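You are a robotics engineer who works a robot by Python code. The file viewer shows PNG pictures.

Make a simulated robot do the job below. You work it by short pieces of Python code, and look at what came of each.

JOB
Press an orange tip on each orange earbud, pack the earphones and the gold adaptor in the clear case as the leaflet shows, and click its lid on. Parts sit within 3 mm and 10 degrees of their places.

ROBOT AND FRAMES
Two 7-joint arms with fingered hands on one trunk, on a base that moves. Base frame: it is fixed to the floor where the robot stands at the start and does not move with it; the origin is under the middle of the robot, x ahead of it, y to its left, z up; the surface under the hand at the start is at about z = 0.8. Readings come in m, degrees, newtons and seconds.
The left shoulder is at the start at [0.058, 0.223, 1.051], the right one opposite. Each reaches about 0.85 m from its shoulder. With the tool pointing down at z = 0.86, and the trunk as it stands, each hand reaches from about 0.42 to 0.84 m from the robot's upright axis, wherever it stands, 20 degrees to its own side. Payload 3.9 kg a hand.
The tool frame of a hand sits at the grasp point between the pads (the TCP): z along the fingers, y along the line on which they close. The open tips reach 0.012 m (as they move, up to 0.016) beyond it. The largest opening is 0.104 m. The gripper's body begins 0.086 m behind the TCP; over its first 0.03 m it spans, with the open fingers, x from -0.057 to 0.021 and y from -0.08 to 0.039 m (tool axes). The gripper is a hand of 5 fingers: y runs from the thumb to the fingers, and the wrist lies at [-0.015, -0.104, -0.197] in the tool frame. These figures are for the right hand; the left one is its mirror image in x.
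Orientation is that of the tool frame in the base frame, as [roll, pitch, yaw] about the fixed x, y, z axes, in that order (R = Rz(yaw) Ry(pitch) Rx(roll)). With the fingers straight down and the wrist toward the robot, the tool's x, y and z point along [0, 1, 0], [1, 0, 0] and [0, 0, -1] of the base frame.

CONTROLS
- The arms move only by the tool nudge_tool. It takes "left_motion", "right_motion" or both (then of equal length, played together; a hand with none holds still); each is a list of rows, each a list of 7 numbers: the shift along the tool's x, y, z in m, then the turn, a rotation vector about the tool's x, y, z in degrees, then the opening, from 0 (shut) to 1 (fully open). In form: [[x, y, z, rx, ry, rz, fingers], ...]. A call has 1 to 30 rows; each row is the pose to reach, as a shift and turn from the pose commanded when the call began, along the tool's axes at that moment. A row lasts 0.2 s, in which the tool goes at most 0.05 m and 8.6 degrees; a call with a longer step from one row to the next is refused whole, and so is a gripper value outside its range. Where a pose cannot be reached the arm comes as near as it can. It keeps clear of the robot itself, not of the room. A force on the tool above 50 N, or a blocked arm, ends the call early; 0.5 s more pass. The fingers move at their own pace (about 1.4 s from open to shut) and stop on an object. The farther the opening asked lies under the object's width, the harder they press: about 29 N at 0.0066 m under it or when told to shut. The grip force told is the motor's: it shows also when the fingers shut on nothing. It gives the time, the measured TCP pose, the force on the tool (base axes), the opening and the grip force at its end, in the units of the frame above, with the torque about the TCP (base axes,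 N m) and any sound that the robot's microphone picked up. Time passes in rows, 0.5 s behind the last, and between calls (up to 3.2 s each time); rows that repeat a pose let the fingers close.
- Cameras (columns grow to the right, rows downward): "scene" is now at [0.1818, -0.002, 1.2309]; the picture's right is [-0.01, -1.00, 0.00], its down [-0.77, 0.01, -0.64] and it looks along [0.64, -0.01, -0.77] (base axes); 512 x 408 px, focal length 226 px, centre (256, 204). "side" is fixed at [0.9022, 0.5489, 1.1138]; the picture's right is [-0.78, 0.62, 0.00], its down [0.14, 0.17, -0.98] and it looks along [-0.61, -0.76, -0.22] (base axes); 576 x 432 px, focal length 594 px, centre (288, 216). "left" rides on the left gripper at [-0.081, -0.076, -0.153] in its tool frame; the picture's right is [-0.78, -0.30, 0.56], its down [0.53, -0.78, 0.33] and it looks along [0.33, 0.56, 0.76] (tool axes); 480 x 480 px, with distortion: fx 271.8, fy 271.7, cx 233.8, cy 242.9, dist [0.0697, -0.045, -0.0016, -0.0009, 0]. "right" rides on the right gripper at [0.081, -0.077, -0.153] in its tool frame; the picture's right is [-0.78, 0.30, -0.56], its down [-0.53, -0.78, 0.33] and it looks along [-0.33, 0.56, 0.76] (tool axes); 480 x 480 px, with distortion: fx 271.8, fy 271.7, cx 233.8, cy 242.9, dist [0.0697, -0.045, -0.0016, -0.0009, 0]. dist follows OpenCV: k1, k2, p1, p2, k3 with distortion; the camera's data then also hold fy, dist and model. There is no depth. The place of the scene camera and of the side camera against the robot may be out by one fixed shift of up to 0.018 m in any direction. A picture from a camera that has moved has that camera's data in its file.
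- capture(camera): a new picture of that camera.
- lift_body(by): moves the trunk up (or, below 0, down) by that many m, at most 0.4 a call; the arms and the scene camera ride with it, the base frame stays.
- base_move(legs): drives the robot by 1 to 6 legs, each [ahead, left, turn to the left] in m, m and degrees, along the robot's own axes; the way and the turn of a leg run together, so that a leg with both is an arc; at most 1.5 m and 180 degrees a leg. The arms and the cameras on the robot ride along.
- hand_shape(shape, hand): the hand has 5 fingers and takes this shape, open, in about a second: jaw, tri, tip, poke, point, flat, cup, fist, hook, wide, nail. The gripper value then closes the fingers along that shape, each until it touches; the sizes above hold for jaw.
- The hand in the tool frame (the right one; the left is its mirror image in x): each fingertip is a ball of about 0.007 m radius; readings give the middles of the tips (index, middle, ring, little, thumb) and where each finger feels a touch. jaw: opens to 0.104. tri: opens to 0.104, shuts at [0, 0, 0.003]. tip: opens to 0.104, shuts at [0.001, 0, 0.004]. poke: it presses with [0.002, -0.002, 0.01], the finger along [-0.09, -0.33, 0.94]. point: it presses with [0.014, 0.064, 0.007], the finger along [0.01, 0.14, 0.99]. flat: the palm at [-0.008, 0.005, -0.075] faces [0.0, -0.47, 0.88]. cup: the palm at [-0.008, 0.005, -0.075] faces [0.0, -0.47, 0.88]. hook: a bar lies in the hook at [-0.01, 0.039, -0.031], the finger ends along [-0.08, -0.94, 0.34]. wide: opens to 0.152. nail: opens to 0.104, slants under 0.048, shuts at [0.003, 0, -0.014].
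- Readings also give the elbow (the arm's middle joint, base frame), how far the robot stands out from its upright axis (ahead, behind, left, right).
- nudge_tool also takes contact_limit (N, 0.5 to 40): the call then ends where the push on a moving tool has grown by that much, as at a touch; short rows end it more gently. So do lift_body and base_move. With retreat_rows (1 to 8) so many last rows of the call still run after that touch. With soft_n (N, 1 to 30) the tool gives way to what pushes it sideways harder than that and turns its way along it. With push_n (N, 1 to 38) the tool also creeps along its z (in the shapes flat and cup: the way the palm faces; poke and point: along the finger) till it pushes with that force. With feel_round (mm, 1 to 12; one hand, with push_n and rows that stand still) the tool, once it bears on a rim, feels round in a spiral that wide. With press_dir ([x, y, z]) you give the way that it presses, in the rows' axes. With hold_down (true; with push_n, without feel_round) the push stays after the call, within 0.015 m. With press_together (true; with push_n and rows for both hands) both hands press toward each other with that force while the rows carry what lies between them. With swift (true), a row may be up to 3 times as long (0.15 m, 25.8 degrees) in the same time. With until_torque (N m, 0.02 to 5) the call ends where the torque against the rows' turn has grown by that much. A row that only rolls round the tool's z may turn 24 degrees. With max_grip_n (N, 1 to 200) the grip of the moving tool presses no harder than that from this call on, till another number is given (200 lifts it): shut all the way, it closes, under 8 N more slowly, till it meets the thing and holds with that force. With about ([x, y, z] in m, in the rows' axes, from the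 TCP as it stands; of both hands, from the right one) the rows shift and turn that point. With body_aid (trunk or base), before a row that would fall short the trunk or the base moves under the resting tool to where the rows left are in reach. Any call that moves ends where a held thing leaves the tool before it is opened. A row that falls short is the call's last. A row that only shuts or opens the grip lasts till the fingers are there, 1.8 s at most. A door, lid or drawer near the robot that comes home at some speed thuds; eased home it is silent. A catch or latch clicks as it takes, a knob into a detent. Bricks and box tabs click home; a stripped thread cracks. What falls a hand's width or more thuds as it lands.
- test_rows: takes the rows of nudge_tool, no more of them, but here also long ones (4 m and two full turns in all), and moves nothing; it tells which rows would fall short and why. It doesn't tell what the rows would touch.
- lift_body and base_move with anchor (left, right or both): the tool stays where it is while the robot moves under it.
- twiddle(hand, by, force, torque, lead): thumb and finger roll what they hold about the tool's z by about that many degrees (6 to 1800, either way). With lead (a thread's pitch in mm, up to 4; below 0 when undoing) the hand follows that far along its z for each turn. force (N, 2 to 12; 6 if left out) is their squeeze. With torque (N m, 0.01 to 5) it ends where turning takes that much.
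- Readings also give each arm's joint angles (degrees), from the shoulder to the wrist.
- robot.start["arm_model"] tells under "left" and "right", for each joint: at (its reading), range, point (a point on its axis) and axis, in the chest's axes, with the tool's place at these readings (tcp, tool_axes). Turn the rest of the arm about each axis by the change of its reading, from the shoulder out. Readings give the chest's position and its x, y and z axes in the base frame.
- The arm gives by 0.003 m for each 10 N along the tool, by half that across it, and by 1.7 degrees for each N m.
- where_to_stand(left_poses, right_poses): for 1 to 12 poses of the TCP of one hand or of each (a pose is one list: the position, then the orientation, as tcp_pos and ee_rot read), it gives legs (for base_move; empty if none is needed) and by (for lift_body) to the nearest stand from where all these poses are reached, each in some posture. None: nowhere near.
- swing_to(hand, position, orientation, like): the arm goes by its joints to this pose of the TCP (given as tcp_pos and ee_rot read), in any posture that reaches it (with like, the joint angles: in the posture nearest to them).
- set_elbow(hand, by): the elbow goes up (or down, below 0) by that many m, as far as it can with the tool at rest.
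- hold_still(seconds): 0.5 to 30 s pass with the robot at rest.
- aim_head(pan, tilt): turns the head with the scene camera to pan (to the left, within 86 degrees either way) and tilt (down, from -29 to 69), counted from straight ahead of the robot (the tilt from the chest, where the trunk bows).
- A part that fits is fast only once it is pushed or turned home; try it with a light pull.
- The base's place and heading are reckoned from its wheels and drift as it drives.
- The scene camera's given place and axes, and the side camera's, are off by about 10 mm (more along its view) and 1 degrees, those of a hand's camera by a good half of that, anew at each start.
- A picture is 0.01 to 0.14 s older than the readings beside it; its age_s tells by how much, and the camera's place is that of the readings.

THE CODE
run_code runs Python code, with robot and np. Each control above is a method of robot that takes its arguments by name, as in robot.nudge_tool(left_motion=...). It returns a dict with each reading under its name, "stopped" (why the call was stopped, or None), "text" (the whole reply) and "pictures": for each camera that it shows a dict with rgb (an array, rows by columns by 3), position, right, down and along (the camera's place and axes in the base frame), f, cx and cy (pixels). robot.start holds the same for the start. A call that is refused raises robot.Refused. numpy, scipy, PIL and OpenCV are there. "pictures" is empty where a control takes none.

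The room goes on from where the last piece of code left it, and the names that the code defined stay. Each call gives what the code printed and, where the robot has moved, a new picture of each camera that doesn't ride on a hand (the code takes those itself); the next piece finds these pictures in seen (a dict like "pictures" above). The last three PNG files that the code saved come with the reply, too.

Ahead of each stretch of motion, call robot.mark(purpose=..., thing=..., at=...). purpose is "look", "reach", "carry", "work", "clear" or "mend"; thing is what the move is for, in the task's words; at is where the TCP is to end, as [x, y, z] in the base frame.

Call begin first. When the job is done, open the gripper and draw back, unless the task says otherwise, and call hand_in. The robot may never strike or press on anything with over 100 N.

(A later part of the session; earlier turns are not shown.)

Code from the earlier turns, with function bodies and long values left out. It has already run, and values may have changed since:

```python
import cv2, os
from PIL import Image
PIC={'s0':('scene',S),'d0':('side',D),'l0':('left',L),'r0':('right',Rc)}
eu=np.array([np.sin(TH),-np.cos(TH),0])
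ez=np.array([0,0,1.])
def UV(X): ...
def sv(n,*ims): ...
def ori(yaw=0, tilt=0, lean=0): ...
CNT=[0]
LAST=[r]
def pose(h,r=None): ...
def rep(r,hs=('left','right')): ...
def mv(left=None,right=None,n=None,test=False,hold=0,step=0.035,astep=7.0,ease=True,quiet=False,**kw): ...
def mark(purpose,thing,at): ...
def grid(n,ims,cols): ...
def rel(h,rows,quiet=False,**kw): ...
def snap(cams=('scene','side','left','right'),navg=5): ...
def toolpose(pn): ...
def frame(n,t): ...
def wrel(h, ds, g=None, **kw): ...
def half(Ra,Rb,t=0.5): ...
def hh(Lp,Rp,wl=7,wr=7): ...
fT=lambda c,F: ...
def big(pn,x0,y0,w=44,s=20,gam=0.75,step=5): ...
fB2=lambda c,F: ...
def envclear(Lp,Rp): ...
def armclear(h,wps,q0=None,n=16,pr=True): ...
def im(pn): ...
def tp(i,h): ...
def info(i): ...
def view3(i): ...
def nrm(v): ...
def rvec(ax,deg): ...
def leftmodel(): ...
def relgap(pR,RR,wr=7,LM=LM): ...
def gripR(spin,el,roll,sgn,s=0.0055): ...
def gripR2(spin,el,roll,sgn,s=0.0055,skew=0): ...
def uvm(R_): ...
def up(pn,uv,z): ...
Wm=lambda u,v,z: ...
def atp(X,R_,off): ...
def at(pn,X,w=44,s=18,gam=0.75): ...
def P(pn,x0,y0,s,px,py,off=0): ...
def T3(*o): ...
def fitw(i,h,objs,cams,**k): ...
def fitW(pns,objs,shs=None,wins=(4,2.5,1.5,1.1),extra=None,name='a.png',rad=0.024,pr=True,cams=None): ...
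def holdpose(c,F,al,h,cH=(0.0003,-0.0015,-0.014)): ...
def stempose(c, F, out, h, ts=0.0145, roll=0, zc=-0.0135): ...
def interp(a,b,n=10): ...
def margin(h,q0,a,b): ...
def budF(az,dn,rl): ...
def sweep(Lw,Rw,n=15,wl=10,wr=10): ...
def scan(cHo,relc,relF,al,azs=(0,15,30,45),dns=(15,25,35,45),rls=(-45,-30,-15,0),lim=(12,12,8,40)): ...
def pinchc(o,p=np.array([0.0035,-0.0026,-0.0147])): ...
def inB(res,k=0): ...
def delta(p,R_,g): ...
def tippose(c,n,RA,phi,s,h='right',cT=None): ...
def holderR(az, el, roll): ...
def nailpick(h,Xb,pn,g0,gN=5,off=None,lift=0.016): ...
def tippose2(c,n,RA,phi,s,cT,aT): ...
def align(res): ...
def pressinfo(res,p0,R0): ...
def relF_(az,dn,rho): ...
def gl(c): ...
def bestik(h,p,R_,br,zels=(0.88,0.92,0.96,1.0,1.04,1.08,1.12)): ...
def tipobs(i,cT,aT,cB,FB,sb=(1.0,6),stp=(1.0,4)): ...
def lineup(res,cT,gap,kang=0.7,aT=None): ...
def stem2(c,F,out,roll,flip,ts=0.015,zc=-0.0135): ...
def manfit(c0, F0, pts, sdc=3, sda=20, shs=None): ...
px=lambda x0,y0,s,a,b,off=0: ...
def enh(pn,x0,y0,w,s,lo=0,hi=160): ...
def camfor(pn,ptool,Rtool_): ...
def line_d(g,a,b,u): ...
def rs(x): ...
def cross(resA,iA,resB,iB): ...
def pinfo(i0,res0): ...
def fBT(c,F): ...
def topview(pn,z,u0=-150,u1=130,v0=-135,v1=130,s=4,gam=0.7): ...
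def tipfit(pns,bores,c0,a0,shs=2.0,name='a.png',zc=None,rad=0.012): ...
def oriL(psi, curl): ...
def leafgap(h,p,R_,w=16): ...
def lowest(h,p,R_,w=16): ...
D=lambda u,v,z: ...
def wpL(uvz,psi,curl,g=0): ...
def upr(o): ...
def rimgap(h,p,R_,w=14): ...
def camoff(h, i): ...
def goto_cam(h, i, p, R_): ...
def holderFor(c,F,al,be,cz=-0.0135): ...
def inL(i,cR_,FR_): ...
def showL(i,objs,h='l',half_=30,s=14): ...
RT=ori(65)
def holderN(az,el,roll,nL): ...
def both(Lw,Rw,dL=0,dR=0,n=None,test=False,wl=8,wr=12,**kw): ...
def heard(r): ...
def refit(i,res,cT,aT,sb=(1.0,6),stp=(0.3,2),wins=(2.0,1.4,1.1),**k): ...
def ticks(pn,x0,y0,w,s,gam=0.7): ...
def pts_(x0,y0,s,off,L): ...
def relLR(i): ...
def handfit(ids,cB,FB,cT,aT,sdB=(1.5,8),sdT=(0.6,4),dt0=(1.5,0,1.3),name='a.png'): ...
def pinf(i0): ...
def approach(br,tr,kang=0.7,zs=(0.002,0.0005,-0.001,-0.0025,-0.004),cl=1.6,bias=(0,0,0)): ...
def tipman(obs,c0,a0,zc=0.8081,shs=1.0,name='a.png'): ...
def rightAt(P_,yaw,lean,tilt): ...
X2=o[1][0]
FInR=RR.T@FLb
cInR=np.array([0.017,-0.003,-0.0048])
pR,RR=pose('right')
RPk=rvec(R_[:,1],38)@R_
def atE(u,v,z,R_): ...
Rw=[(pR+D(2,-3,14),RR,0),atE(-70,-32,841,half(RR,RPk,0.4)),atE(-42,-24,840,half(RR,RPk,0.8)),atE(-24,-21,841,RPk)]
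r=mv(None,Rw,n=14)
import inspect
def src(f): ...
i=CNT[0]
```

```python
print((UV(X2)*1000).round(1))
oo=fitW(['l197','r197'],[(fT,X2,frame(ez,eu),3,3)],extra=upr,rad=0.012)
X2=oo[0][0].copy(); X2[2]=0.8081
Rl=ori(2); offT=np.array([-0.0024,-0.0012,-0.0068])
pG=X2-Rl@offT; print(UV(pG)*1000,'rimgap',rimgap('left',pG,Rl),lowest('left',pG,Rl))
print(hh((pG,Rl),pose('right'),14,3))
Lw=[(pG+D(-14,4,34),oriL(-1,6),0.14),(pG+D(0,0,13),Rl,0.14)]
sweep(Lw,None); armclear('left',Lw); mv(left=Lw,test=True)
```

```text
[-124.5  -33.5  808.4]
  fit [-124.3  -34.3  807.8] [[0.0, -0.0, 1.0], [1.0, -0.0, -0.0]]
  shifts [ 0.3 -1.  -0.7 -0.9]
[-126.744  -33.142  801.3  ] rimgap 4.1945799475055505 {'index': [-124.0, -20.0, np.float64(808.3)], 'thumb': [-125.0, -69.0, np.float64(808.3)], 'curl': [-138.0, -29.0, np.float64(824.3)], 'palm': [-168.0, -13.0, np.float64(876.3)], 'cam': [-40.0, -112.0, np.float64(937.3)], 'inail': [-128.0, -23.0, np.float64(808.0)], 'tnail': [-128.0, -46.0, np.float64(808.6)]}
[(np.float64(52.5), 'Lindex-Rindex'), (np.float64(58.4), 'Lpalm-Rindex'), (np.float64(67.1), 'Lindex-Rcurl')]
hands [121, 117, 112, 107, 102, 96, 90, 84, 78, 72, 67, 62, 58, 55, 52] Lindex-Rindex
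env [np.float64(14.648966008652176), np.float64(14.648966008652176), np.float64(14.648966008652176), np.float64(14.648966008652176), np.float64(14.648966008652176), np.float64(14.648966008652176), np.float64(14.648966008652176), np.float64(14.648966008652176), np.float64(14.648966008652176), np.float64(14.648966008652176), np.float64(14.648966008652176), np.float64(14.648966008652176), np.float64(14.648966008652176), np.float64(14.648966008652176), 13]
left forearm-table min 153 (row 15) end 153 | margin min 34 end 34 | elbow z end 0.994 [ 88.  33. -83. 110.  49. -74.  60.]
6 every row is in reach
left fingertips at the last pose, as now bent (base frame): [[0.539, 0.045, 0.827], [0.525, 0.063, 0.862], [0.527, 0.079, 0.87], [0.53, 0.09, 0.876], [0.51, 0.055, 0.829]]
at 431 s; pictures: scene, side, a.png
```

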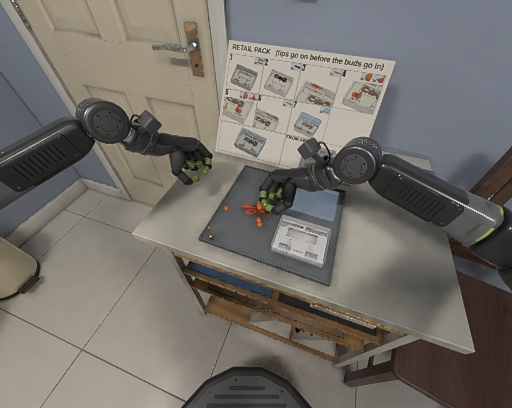

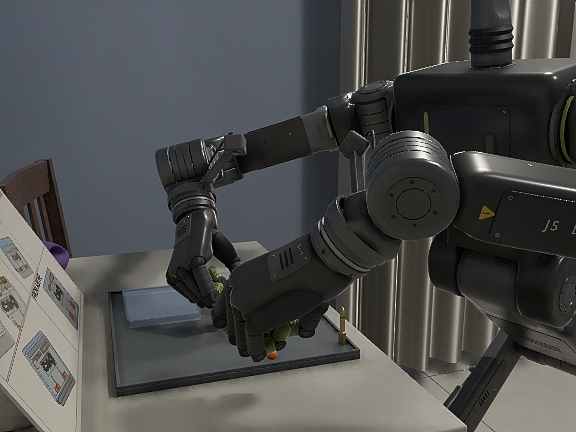

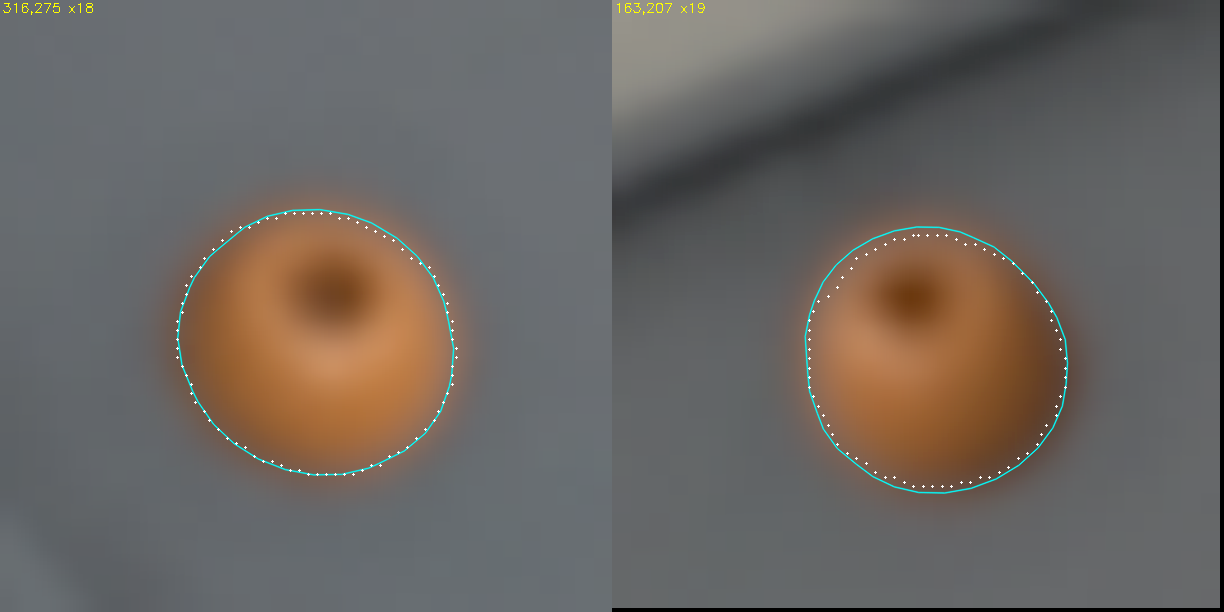

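```python
mark('reach','orange tip',pG)
r=mv(left=Lw,n=8); heard(r)
snap(navg=6); i=CNT[0]
oo=fitW(['l%d'%i,'r%d'%i,'l197'],[(fT,X2,frame(ez,eu),3,3)],shs=[0.3,1.0,1.0],extra=upr,rad=0.012)
Xn=oo[0][0].copy(); Xn[2]=0.8081
pc,Rc=toolpose('l%d'%i); print('tip in tool',(Rc.T@(Xn-pc)*1000).round(1))
sv('b.png',at('l%d'%i,Xn,120,7))
```

```text
stopped: None | clock 432.7 | {'right_touch': [[0.0044, -0.0007, -0.0081], None, None, None, [0.004, -0.0049, -0.0076]], "left joints allow a turn about the tool's z of": [200.0, -130.0], 'stops so far': 1}
left uvz [-126.132  -33.978  814.6  ] rot [179.9, 0.0, 71.1] F [-0.6, 0.7, 0.4] T [-0.01, 0.03, 0.03] w 0.0147 gf 0.0 idx [-0.0025, 0.0153, -0.0124] th [-0.0028, -0.0162, -0.0151] q [87.6, 33.7, -83.3, 110.2, 49.0, -73.6, 60.5]
snap 198
  fit [-125.1  -33.9  808.2] [[-0.0, -0.0, 1.0], [1.0, -0.0, 0.0]]
  shifts [ 0.2  0.1 -0.3 -1.4 -0.7 -1.1]
tip in tool [-2.1 -0.7  7.9]
at 433 s; pictures: scene, side, a.png, b.png
```

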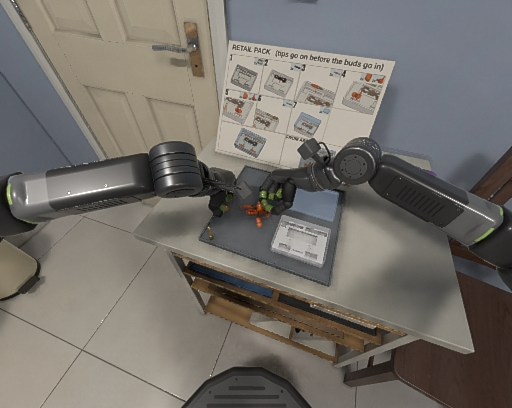

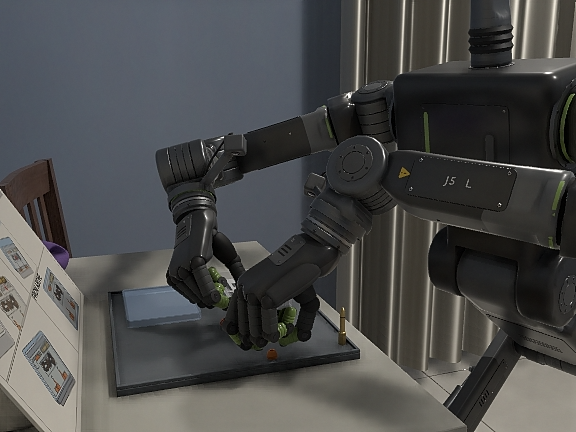

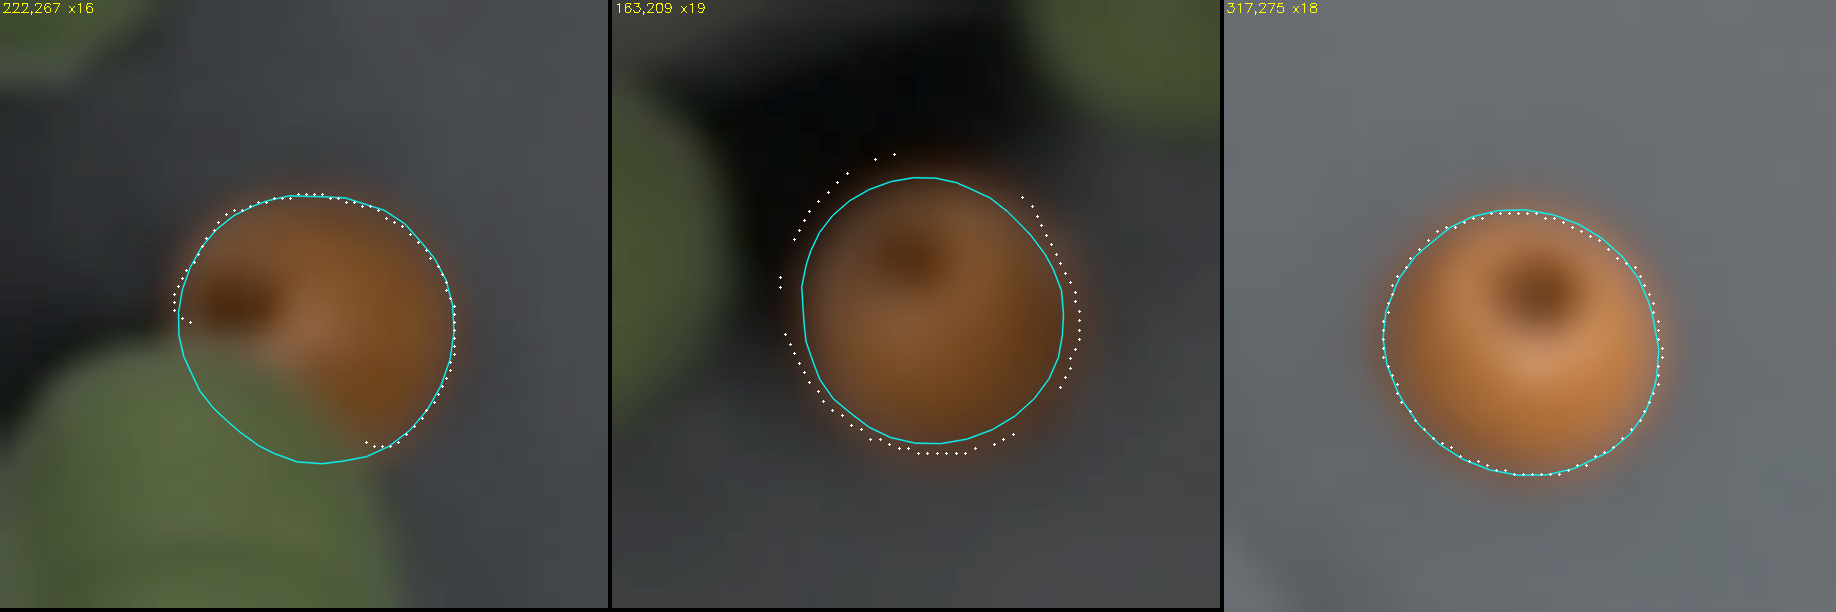

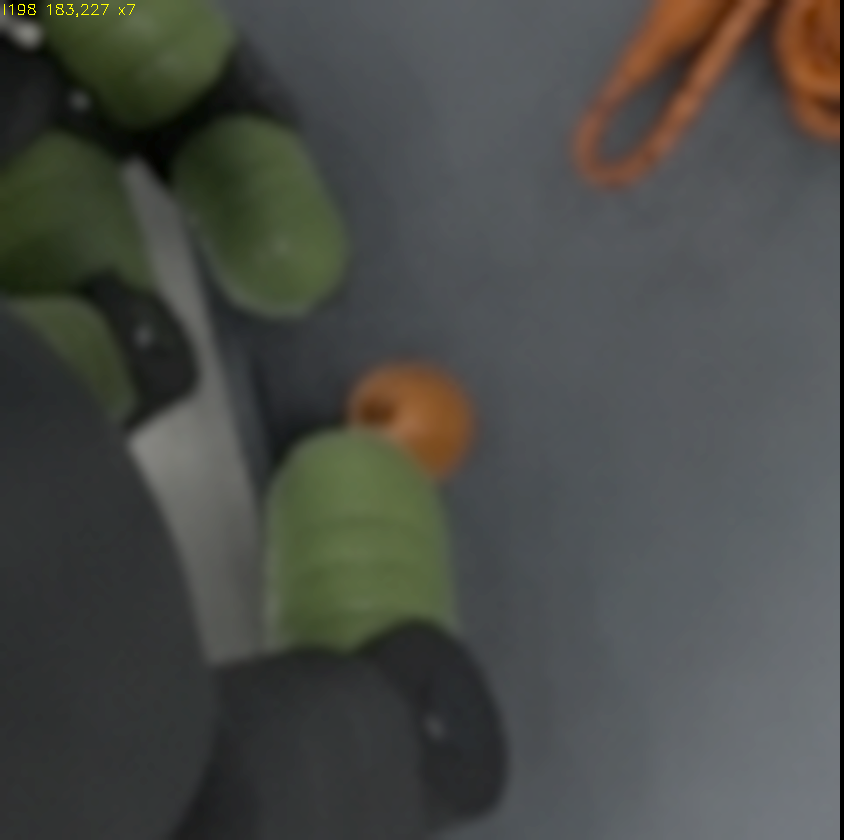

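```python
r=nailpick('left',Xn,'l198',0.14,off=np.array([-0.0026,-0.0012,-0.0068])); heard(r); print(r.get('left_touch'))
if r['stopped']:
    r=rel('left',[[0]*7]*3,max_grip_n=5,push_n=2.5); heard(r); print(r.get('left_touch'))
snap(navg=5); i=CNT[0]
sv('b.png',at('l%d'%i,Xn,90,9),at('r%d'%i,Xn,70,11))
```

```text
d [ 0.505  0.481 14.712]
stopped: stopped in row 5 (left hand): the force on the tool changed by as much as was asked; the commanded pose now lies on the row's line, as far along as the tool got | clock 434.2 | {'left_touch': [[-0.0058, 0.012, -0.0061], None, None, None, None], 'right_touch': [[0.0036, -0.0001, -0.0076], None, None, None, [0.0036, -0.0038, -0.0082]], "left joints allow a turn about the tool's z of": [200.0, -130.0], 'stops so far': 1, 'stopped in row 5 (left hand)': "the force on the tool changed by as much as was asked; the commanded pose now lies on the row's line, as far along as the tool got"}
left uvz [-127.506  -32.039  799.9  ] rot [179.9, 0.0, 71.1] F [1.9, 0.5, 2.0] T [0.01, -0.02, 0.03] w 0.0153 gf 0.1 idx [-0.0028, 0.0145, -0.0139] th [-0.0028, -0.0162, -0.0151] q [86.1, 33.6, -83.8, 109.5, 47.4, -72.4, 60.5]
[[-0.0058, 0.012, -0.0061], None, None, None, None]
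stopped: None | clock 436.1 | {'left_mean force': [0.03, 0.62, 3.42], 'left_touch': [[-0.0028, 0.0058, -0.0088], None, None, None, [-0.0033, -0.0069, -0.0108]], 'right_mean force': [0.18, -0.18, -0.06], 'right_touch': [[0.0044, 0.0005, -0.0081], None, None, None, [0.0044, -0.0039, -0.0081]], "left joints allow a turn about the tool's z of": [200.0, -130.0], 'stops so far': 1}
left uvz [-128.76  -31.55  800.7 ] rot [179.8, 0.0, 71.1] F [-0.7, -0.3, 2.8] T [0.02, 0.0, 0.0] w 0.0059 gf 4.7 idx [-0.0044, 0.0089, -0.0135] th [-0.0013, -0.0124, -0.0156] q [86.1, 33.7, -83.7, 109.5, 47.3, -72.4, 60.4]
[[-0.0028, 0.0058, -0.0088], None, None, None, [-0.0033, -0.0069, -0.0108]]
snap 199
at 436 s; pictures: scene, side, b.png
```

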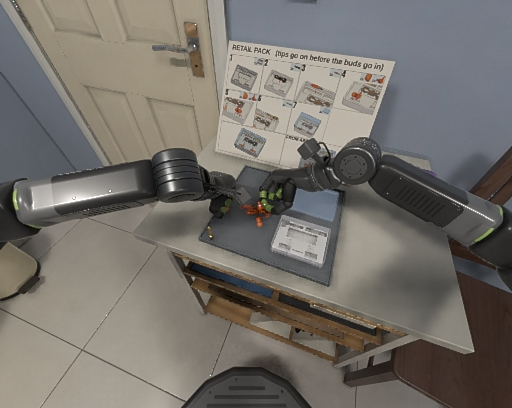

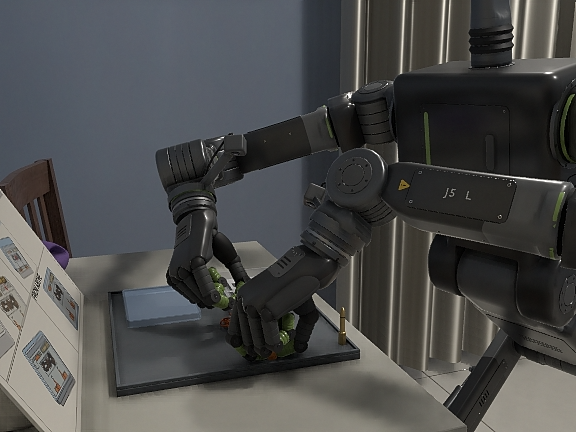

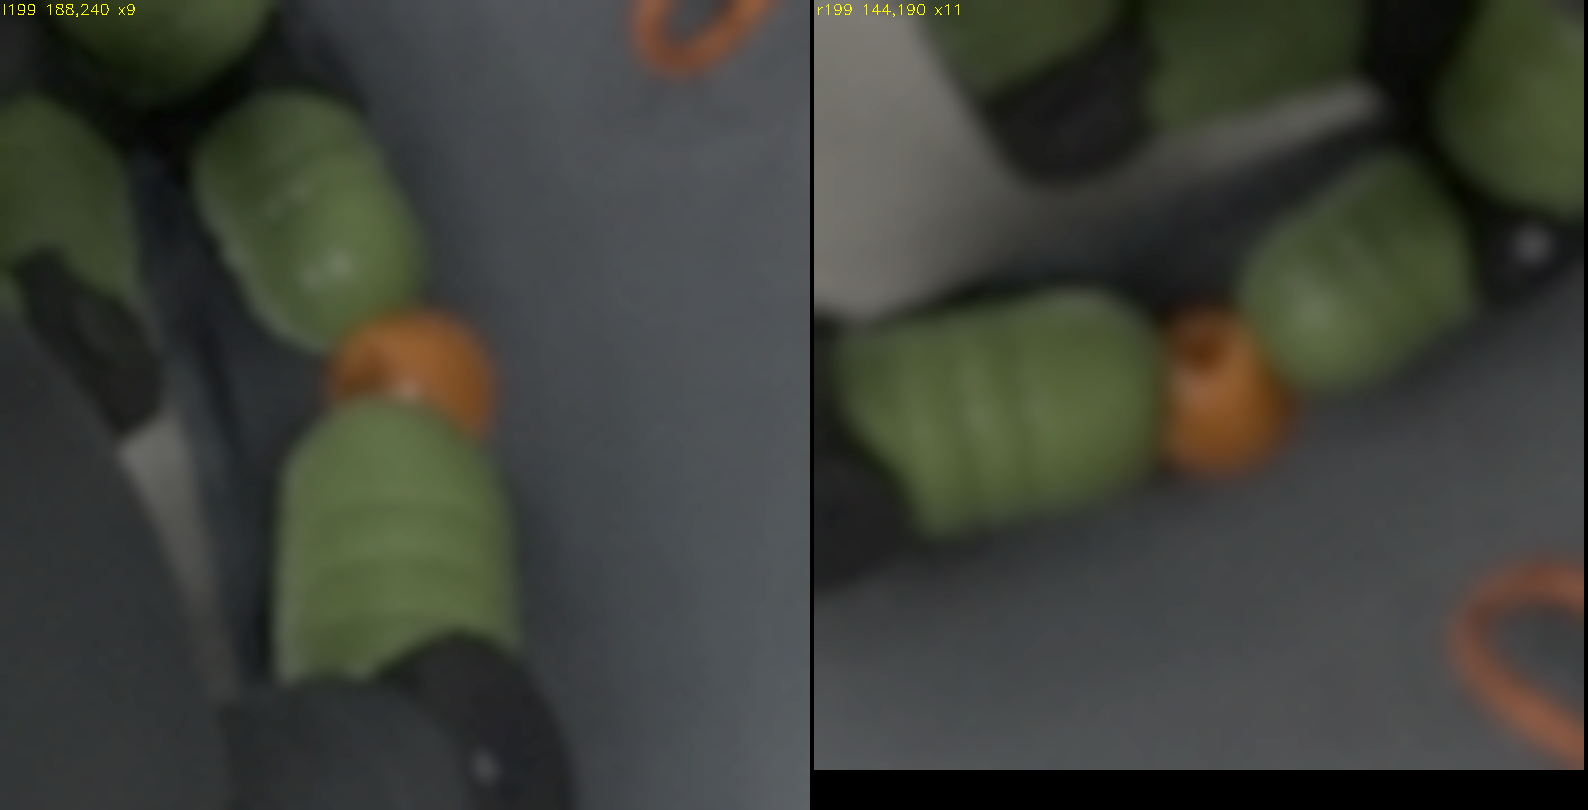

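```python
XS=Wm(-66,82,808.1); Rs=ori(-25); pS=XS-Rs@np.array([-0.003,-0.0008,-0.0068])
p0,R_=pose('left')
Lw=[(p0+D(0,0,12),R_,0),(Wm(-116,10,826),ori(-8),0),(Wm(-88,62,822),ori(-21),0),(pS+D(0,0,7),Rs,0)]
sweep(Lw,None); armclear('left',Lw); mv(left=Lw,test=True)
print(hh((pS,Rs),pose('right'),14,3), lowest('left',pS,Rs), rimgap('left',pS,Rs))
# later: right picks at ori(65) while the left is in the press pose
RLp,n_=holderN(-16,56,0,np.array([-0.99,0.0,0.1]))
pLp=Wm(-62,-12,863)-RLp@np.array([-0.003,-0.001,-0.0145])
pRk=XS-RT@np.array([0.0024,-0.0012,-0.0068])
print(hh((pLp,RLp),(pRk,RT),7,14),envclear((pLp,RLp),(pRk+D(0,0,10),RT)),lowest('right',pRk,RT))
```

```text
hands [53, 51, 47, 44, 42, 40, 37, 34, 31, 29, 27, 23, 20, 18, 17] Lthumb-Rindex
env [6, 12, np.float64(14.448966008652086), np.float64(14.448966008652086), np.float64(14.448966008652086), np.float64(14.448966008652086), np.float64(14.448966008652086), np.float64(14.448966008652086), np.float64(14.448966008652086), np.float64(14.448966008652086), np.float64(14.448966008652086), np.float64(14.448966008652086), 14, 10, 7]
left forearm-table min 140 (row 15) end 140 | margin min 34 end 37 | elbow z end 0.996 [ 89.  14. -82.  73.  70. -57.  15.]
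7 every row is in reach
left fingertips at the last pose, as now bent (base frame): [[0.618, -0.053, 0.822], [0.618, -0.035, 0.865], [0.628, -0.022, 0.871], [0.635, -0.014, 0.877], [0.604, -0.036, 0.823]]
[(np.float64(16.7), 'Lthumb-Rindex'), (np.float64(24.8), 'Lpalm-Rindex'), (np.float64(25.8), 'Lpalm-Rpalm')] {'index': [-60.0, 95.0, np.float64(808.3)], 'thumb': [-82.0, 51.0, np.float64(808.3)], 'curl': [-76.0, 93.0, np.float64(824.3)], 'palm': [-96.0, 121.0, np.float64(876.3)], 'cam': [-27.0, -26.0, np.float64(937.3)], 'inail': [-65.0, 93.0, np.float64(808.0)], 'tnail': [-75.0, 73.0, np.float64(808.6)]} 9.57839711317833
[(np.float64(21.3), 'Lindex-Rthumb'), (np.float64(24.0), 'Lindex-Rpalm'), (np.float64(33.4), 'Lpalm-Rpalm')] 10 {'index': [-80.0, 88.0, np.float64(808.3)], 'thumb': [-34.0, 69.0, np.float64(808.3)], 'curl': [-66.0, 97.0, np.float64(824.3)], 'palm': [-69.0, 131.0, np.float64(876.3)], 'cam': [-27.0, -26.0, np.float64(937.3)], 'inail': [-75.0, 89.0, np.float64(808.0)], 'tnail': [-54.0, 81.0, np.float64(808.6)]}
at 436 s; pictures: scene, side
```

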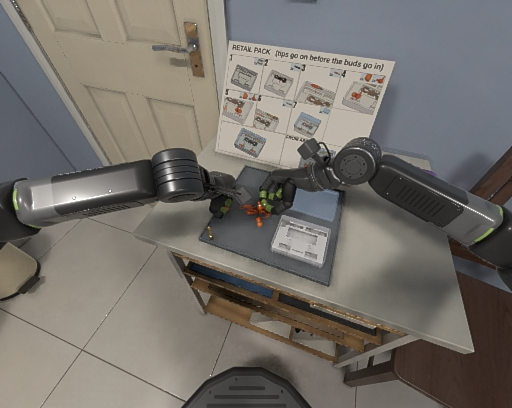

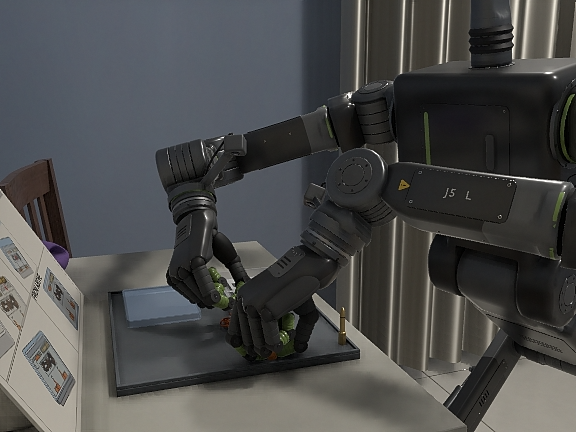

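```python
XS=Wm(-70,84,808.1); pS=XS-Rs@np.array([-0.003,-0.0008,-0.0068])
Lw=[(p0+D(0,0,12),R_,0),(Wm(-118,10,826),ori(-8),0),(Wm(-92,62,822),ori(-21),0),(pS+D(0,0,7),Rs,0)]
mark('carry','orange tip',pS)
r=mv(left=Lw,n=13); heard(r); print(r.get('left_touch'))
snap(navg=4); i=CNT[0]
sv('b.png',big('l%d'%i,188,240,90,9),at('r%d'%i,XS+D(0,0,10),70,11))
```

```text
stopped: None | clock 439.8 | {'left_touch': [[-0.0012, 0.0035, -0.01], None, None, None, [-0.0028, -0.006, -0.0109]], 'right_touch': [[0.0041, -0.0004, -0.0076], None, None, None, [0.0036, -0.0036, -0.008]], "left joints allow a turn about the tool's z of": [60.0, -110.0], 'stops so far': 1}
left uvz [-73.036  84.648 808.4  ] rot [179.9, -0.3, 44.7] F [-0.6, -0.1, 0.0] T [0.01, -0.01, -0.04] w 0.0055 gf 4.8 idx [-0.0032, 0.0081, -0.0126] th [-0.0013, -0.0124, -0.0156] q [88.8, 15.3, -81.6, 74.2, 69.2, -56.4, 15.2]
[[-0.0012, 0.0035, -0.01], None, None, None, [-0.0028, -0.006, -0.0109]]
snap 200
at 440 s; pictures: scene, side, b.png
```

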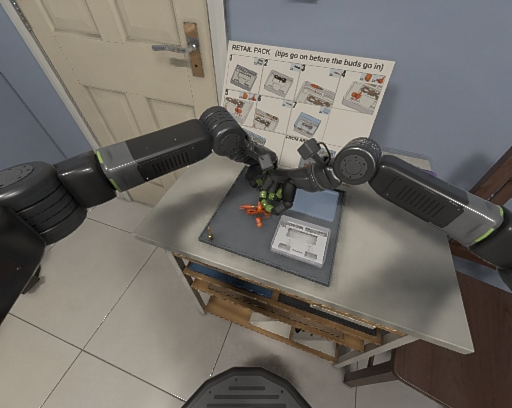

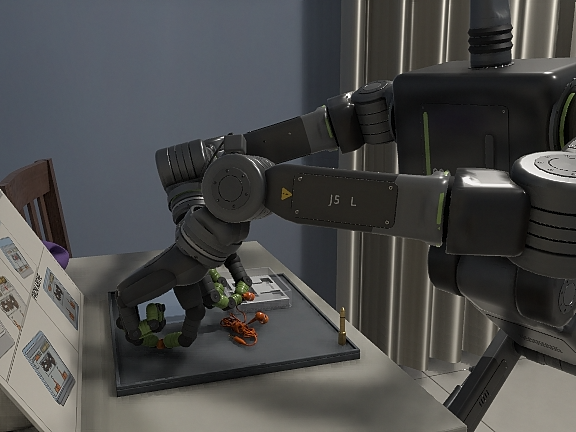

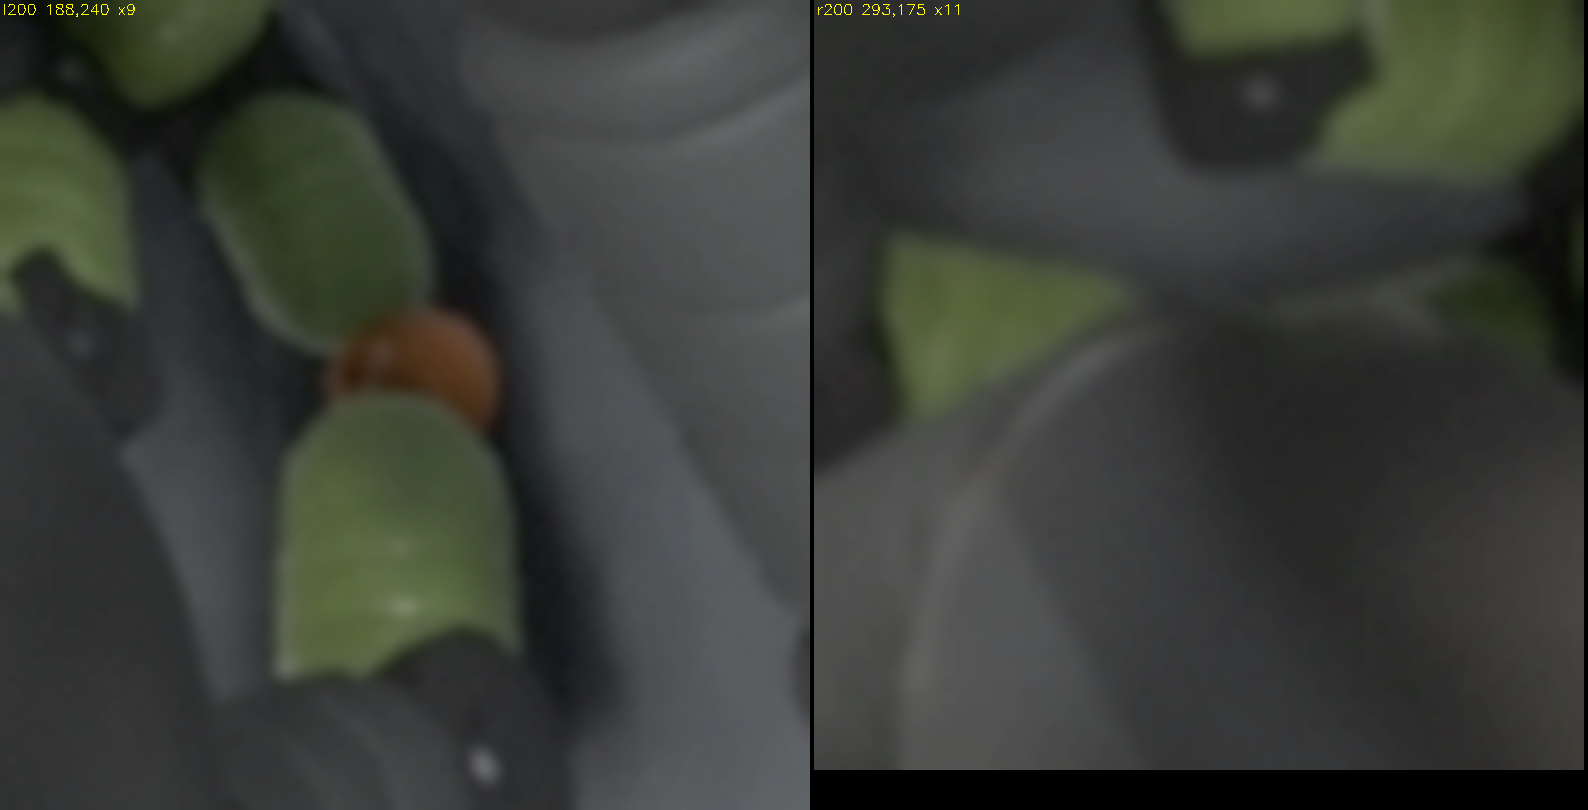

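```python
r=wrel('left',[D(0,0,-4),D(0,0,-6.5),D(0,0,-8.5),D(0,0,-10.5)],contact_limit=1.6); heard(r); print(r.get('left_touch'))
mark('clear','orange tip',pose('left')[0])
r=rel('left',[[0]*6+[0.16]]*2); heard(r); print(r.get('left_touch'))
snap(navg=5); i=CNT[0]
sv('b.png',big('l%d'%i,188,230,100,8),at('d%d'%i,XS,70,11))
```

```text
stopped: stopped in row 4 (left hand): the force on the tool changed by as much as was asked; the commanded pose now lies on the row's line, as far along as the tool got | clock 441.1 | {'left_touch': [[-0.0034, 0.0033, -0.0082], None, None, None, [-0.0031, -0.0069, -0.0114]], 'right_touch': [[0.0043, 0.0, -0.0079], None, None, None, [0.0038, -0.0035, -0.008]], "left joints allow a turn about the tool's z of": [60.0, -110.0], 'stops so far': 1, 'stopped in row 4 (left hand)': "the force on the tool changed by as much as was asked; the commanded pose now lies on the row's line, as far along as the tool got"}
left uvz [-72.616  85.234 801.9  ] rot [179.9, -0.3, 44.7] F [1.5, -1.2, 0.4] T [0.0, 0.0, 0.0] w 0.0058 gf 5.0 idx [-0.0043, 0.0087, -0.0131] th [-0.0034, -0.0127, -0.0148] q [88.2, 15.3, -81.6, 73.9, 68.8, -55.9, 15.0]
[[-0.0034, 0.0033, -0.0082], None, None, None, [-0.0031, -0.0069, -0.0114]]
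stopped: None | clock 442.6 | {'left_mean force': [0.16, -0.08, 0.53], 'right_mean force': [-0.06, 0.08, 0.02], 'right_touch': [[0.0039, -0.0004, -0.0084], None, None, None, [0.0034, -0.0041, -0.0083]], "left joints allow a turn about the tool's z of": [60.0, -110.0], 'stops so far': 1}
left uvz [-72.429  85.305 801.2  ] rot [179.9, -0.3, 44.7] F [0.3, 0.8, -0.1] T [0.01, -0.01, -0.02] w 0.0154 gf 0.1 idx [-0.0034, 0.0142, -0.0133] th [-0.0024, -0.0165, -0.015] q [88.2, 15.2, -81.6, 73.9, 68.7, -55.9, 15.1]
None
snap 201
at 443 s; pictures: scene, side, b.png
```

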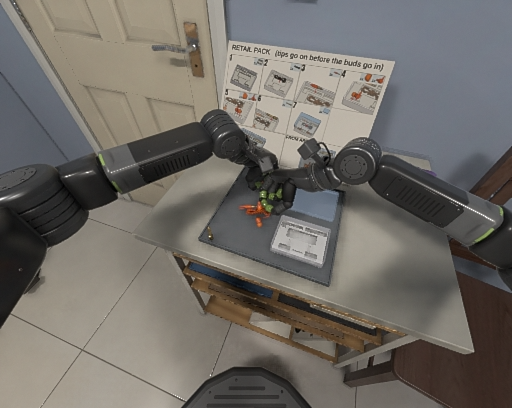

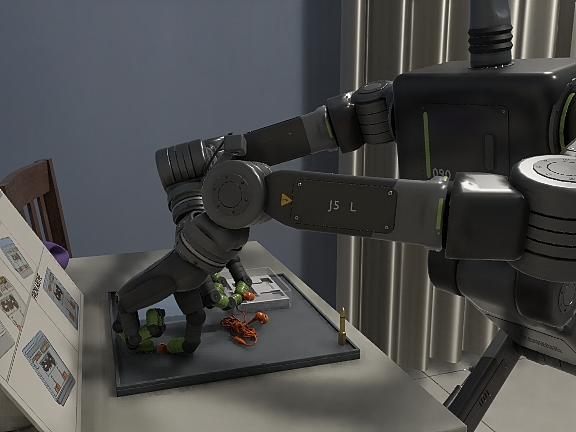

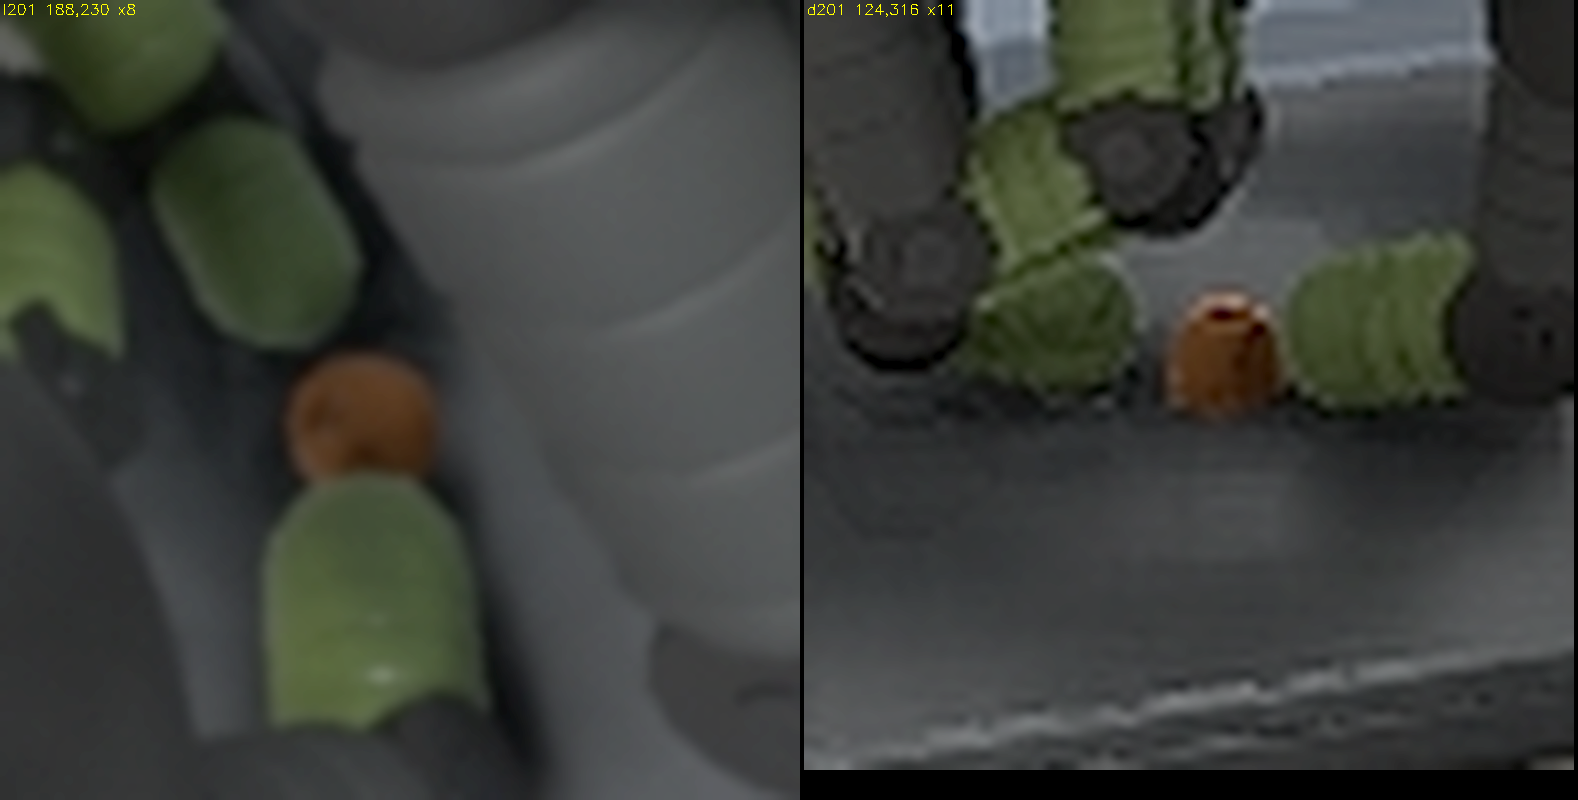

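```python
pR,RR=toolpose('r201'); cW=pR+RR@cInR; FW=RR@FInR
print((UV(cW)*1000).round(1),uvm(FW))
X2=fitW(['l201','d201'],[(fT,XS,frame(ez,eu),3,3)],shs=[0.3,2],extra=upr,rad=0.012,name=None)[0][0]; X2[2]=0.8081
oo=fitW(['r201','d201','l197','l198'],[(fB2,cW,FW,1.5,8)],shs=[0.3,2,1.0,1.0],rad=0.026)
c_,F_=oo[0]; print('in R',(RR.T@(c_-pR)*1000).round(1),(RR.T@F_).T.round(2))
```

```text
[-35.3 -32.6 849.6] [[-0.47  0.81  0.36]
 [ 0.68  0.59 -0.44]
 [-0.57  0.04 -0.82]]
  fit [-70.2  83.3 808.2] [[0.0, -0.0, 1.0], [1.0, -0.0, -0.0]]
  shifts [ 0.   0.  -1.7  0.3]
  fit [-36.9 -32.3 848.1] [[-0.31, 0.76, 0.57], [0.66, 0.6, -0.45]]
  shifts [ 0.  -0.1 -0.3  1.8  3.1 -1.6  1.   0.5]
in R [16.8 -1.4 -3.3] [[ 0.13  0.66 -0.74]
 [-0.98 -0.02 -0.19]
 [-0.14  0.76  0.64]]
at 443 s; pictures: a.png
```

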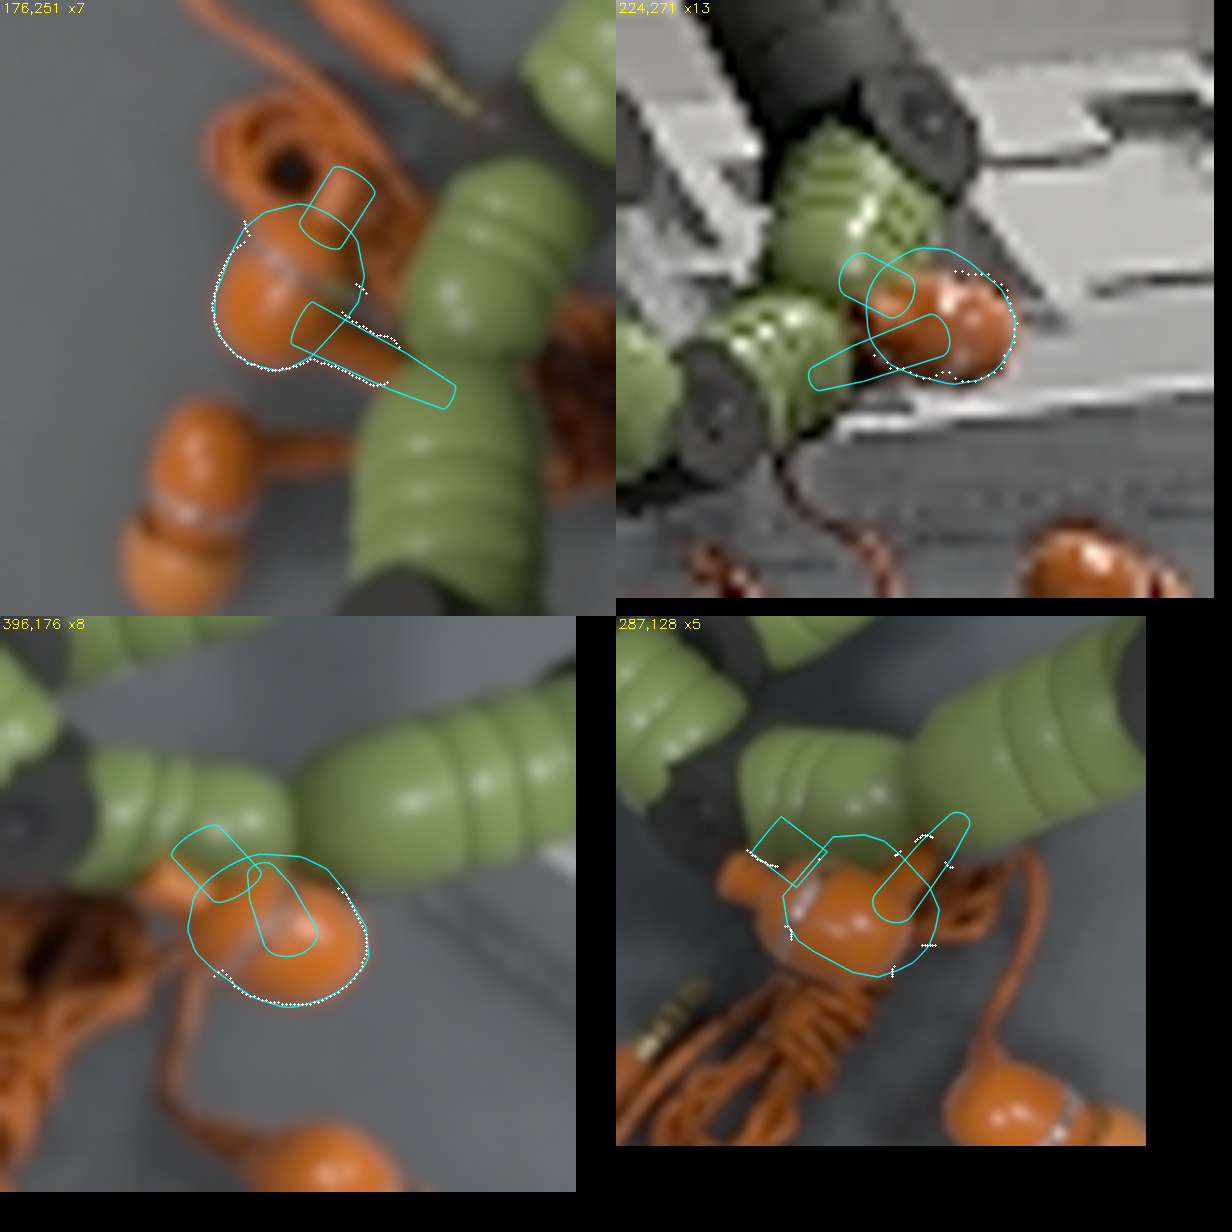

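```python
grid('a.png',[ticks('r201',196,266,50,16),ticks('d201',232,280,33,24),ticks('l197',402,192,50,16),ticks('l198',298,156,57,14)],2)
```

```text
at 443 s; pictures: a.png
```

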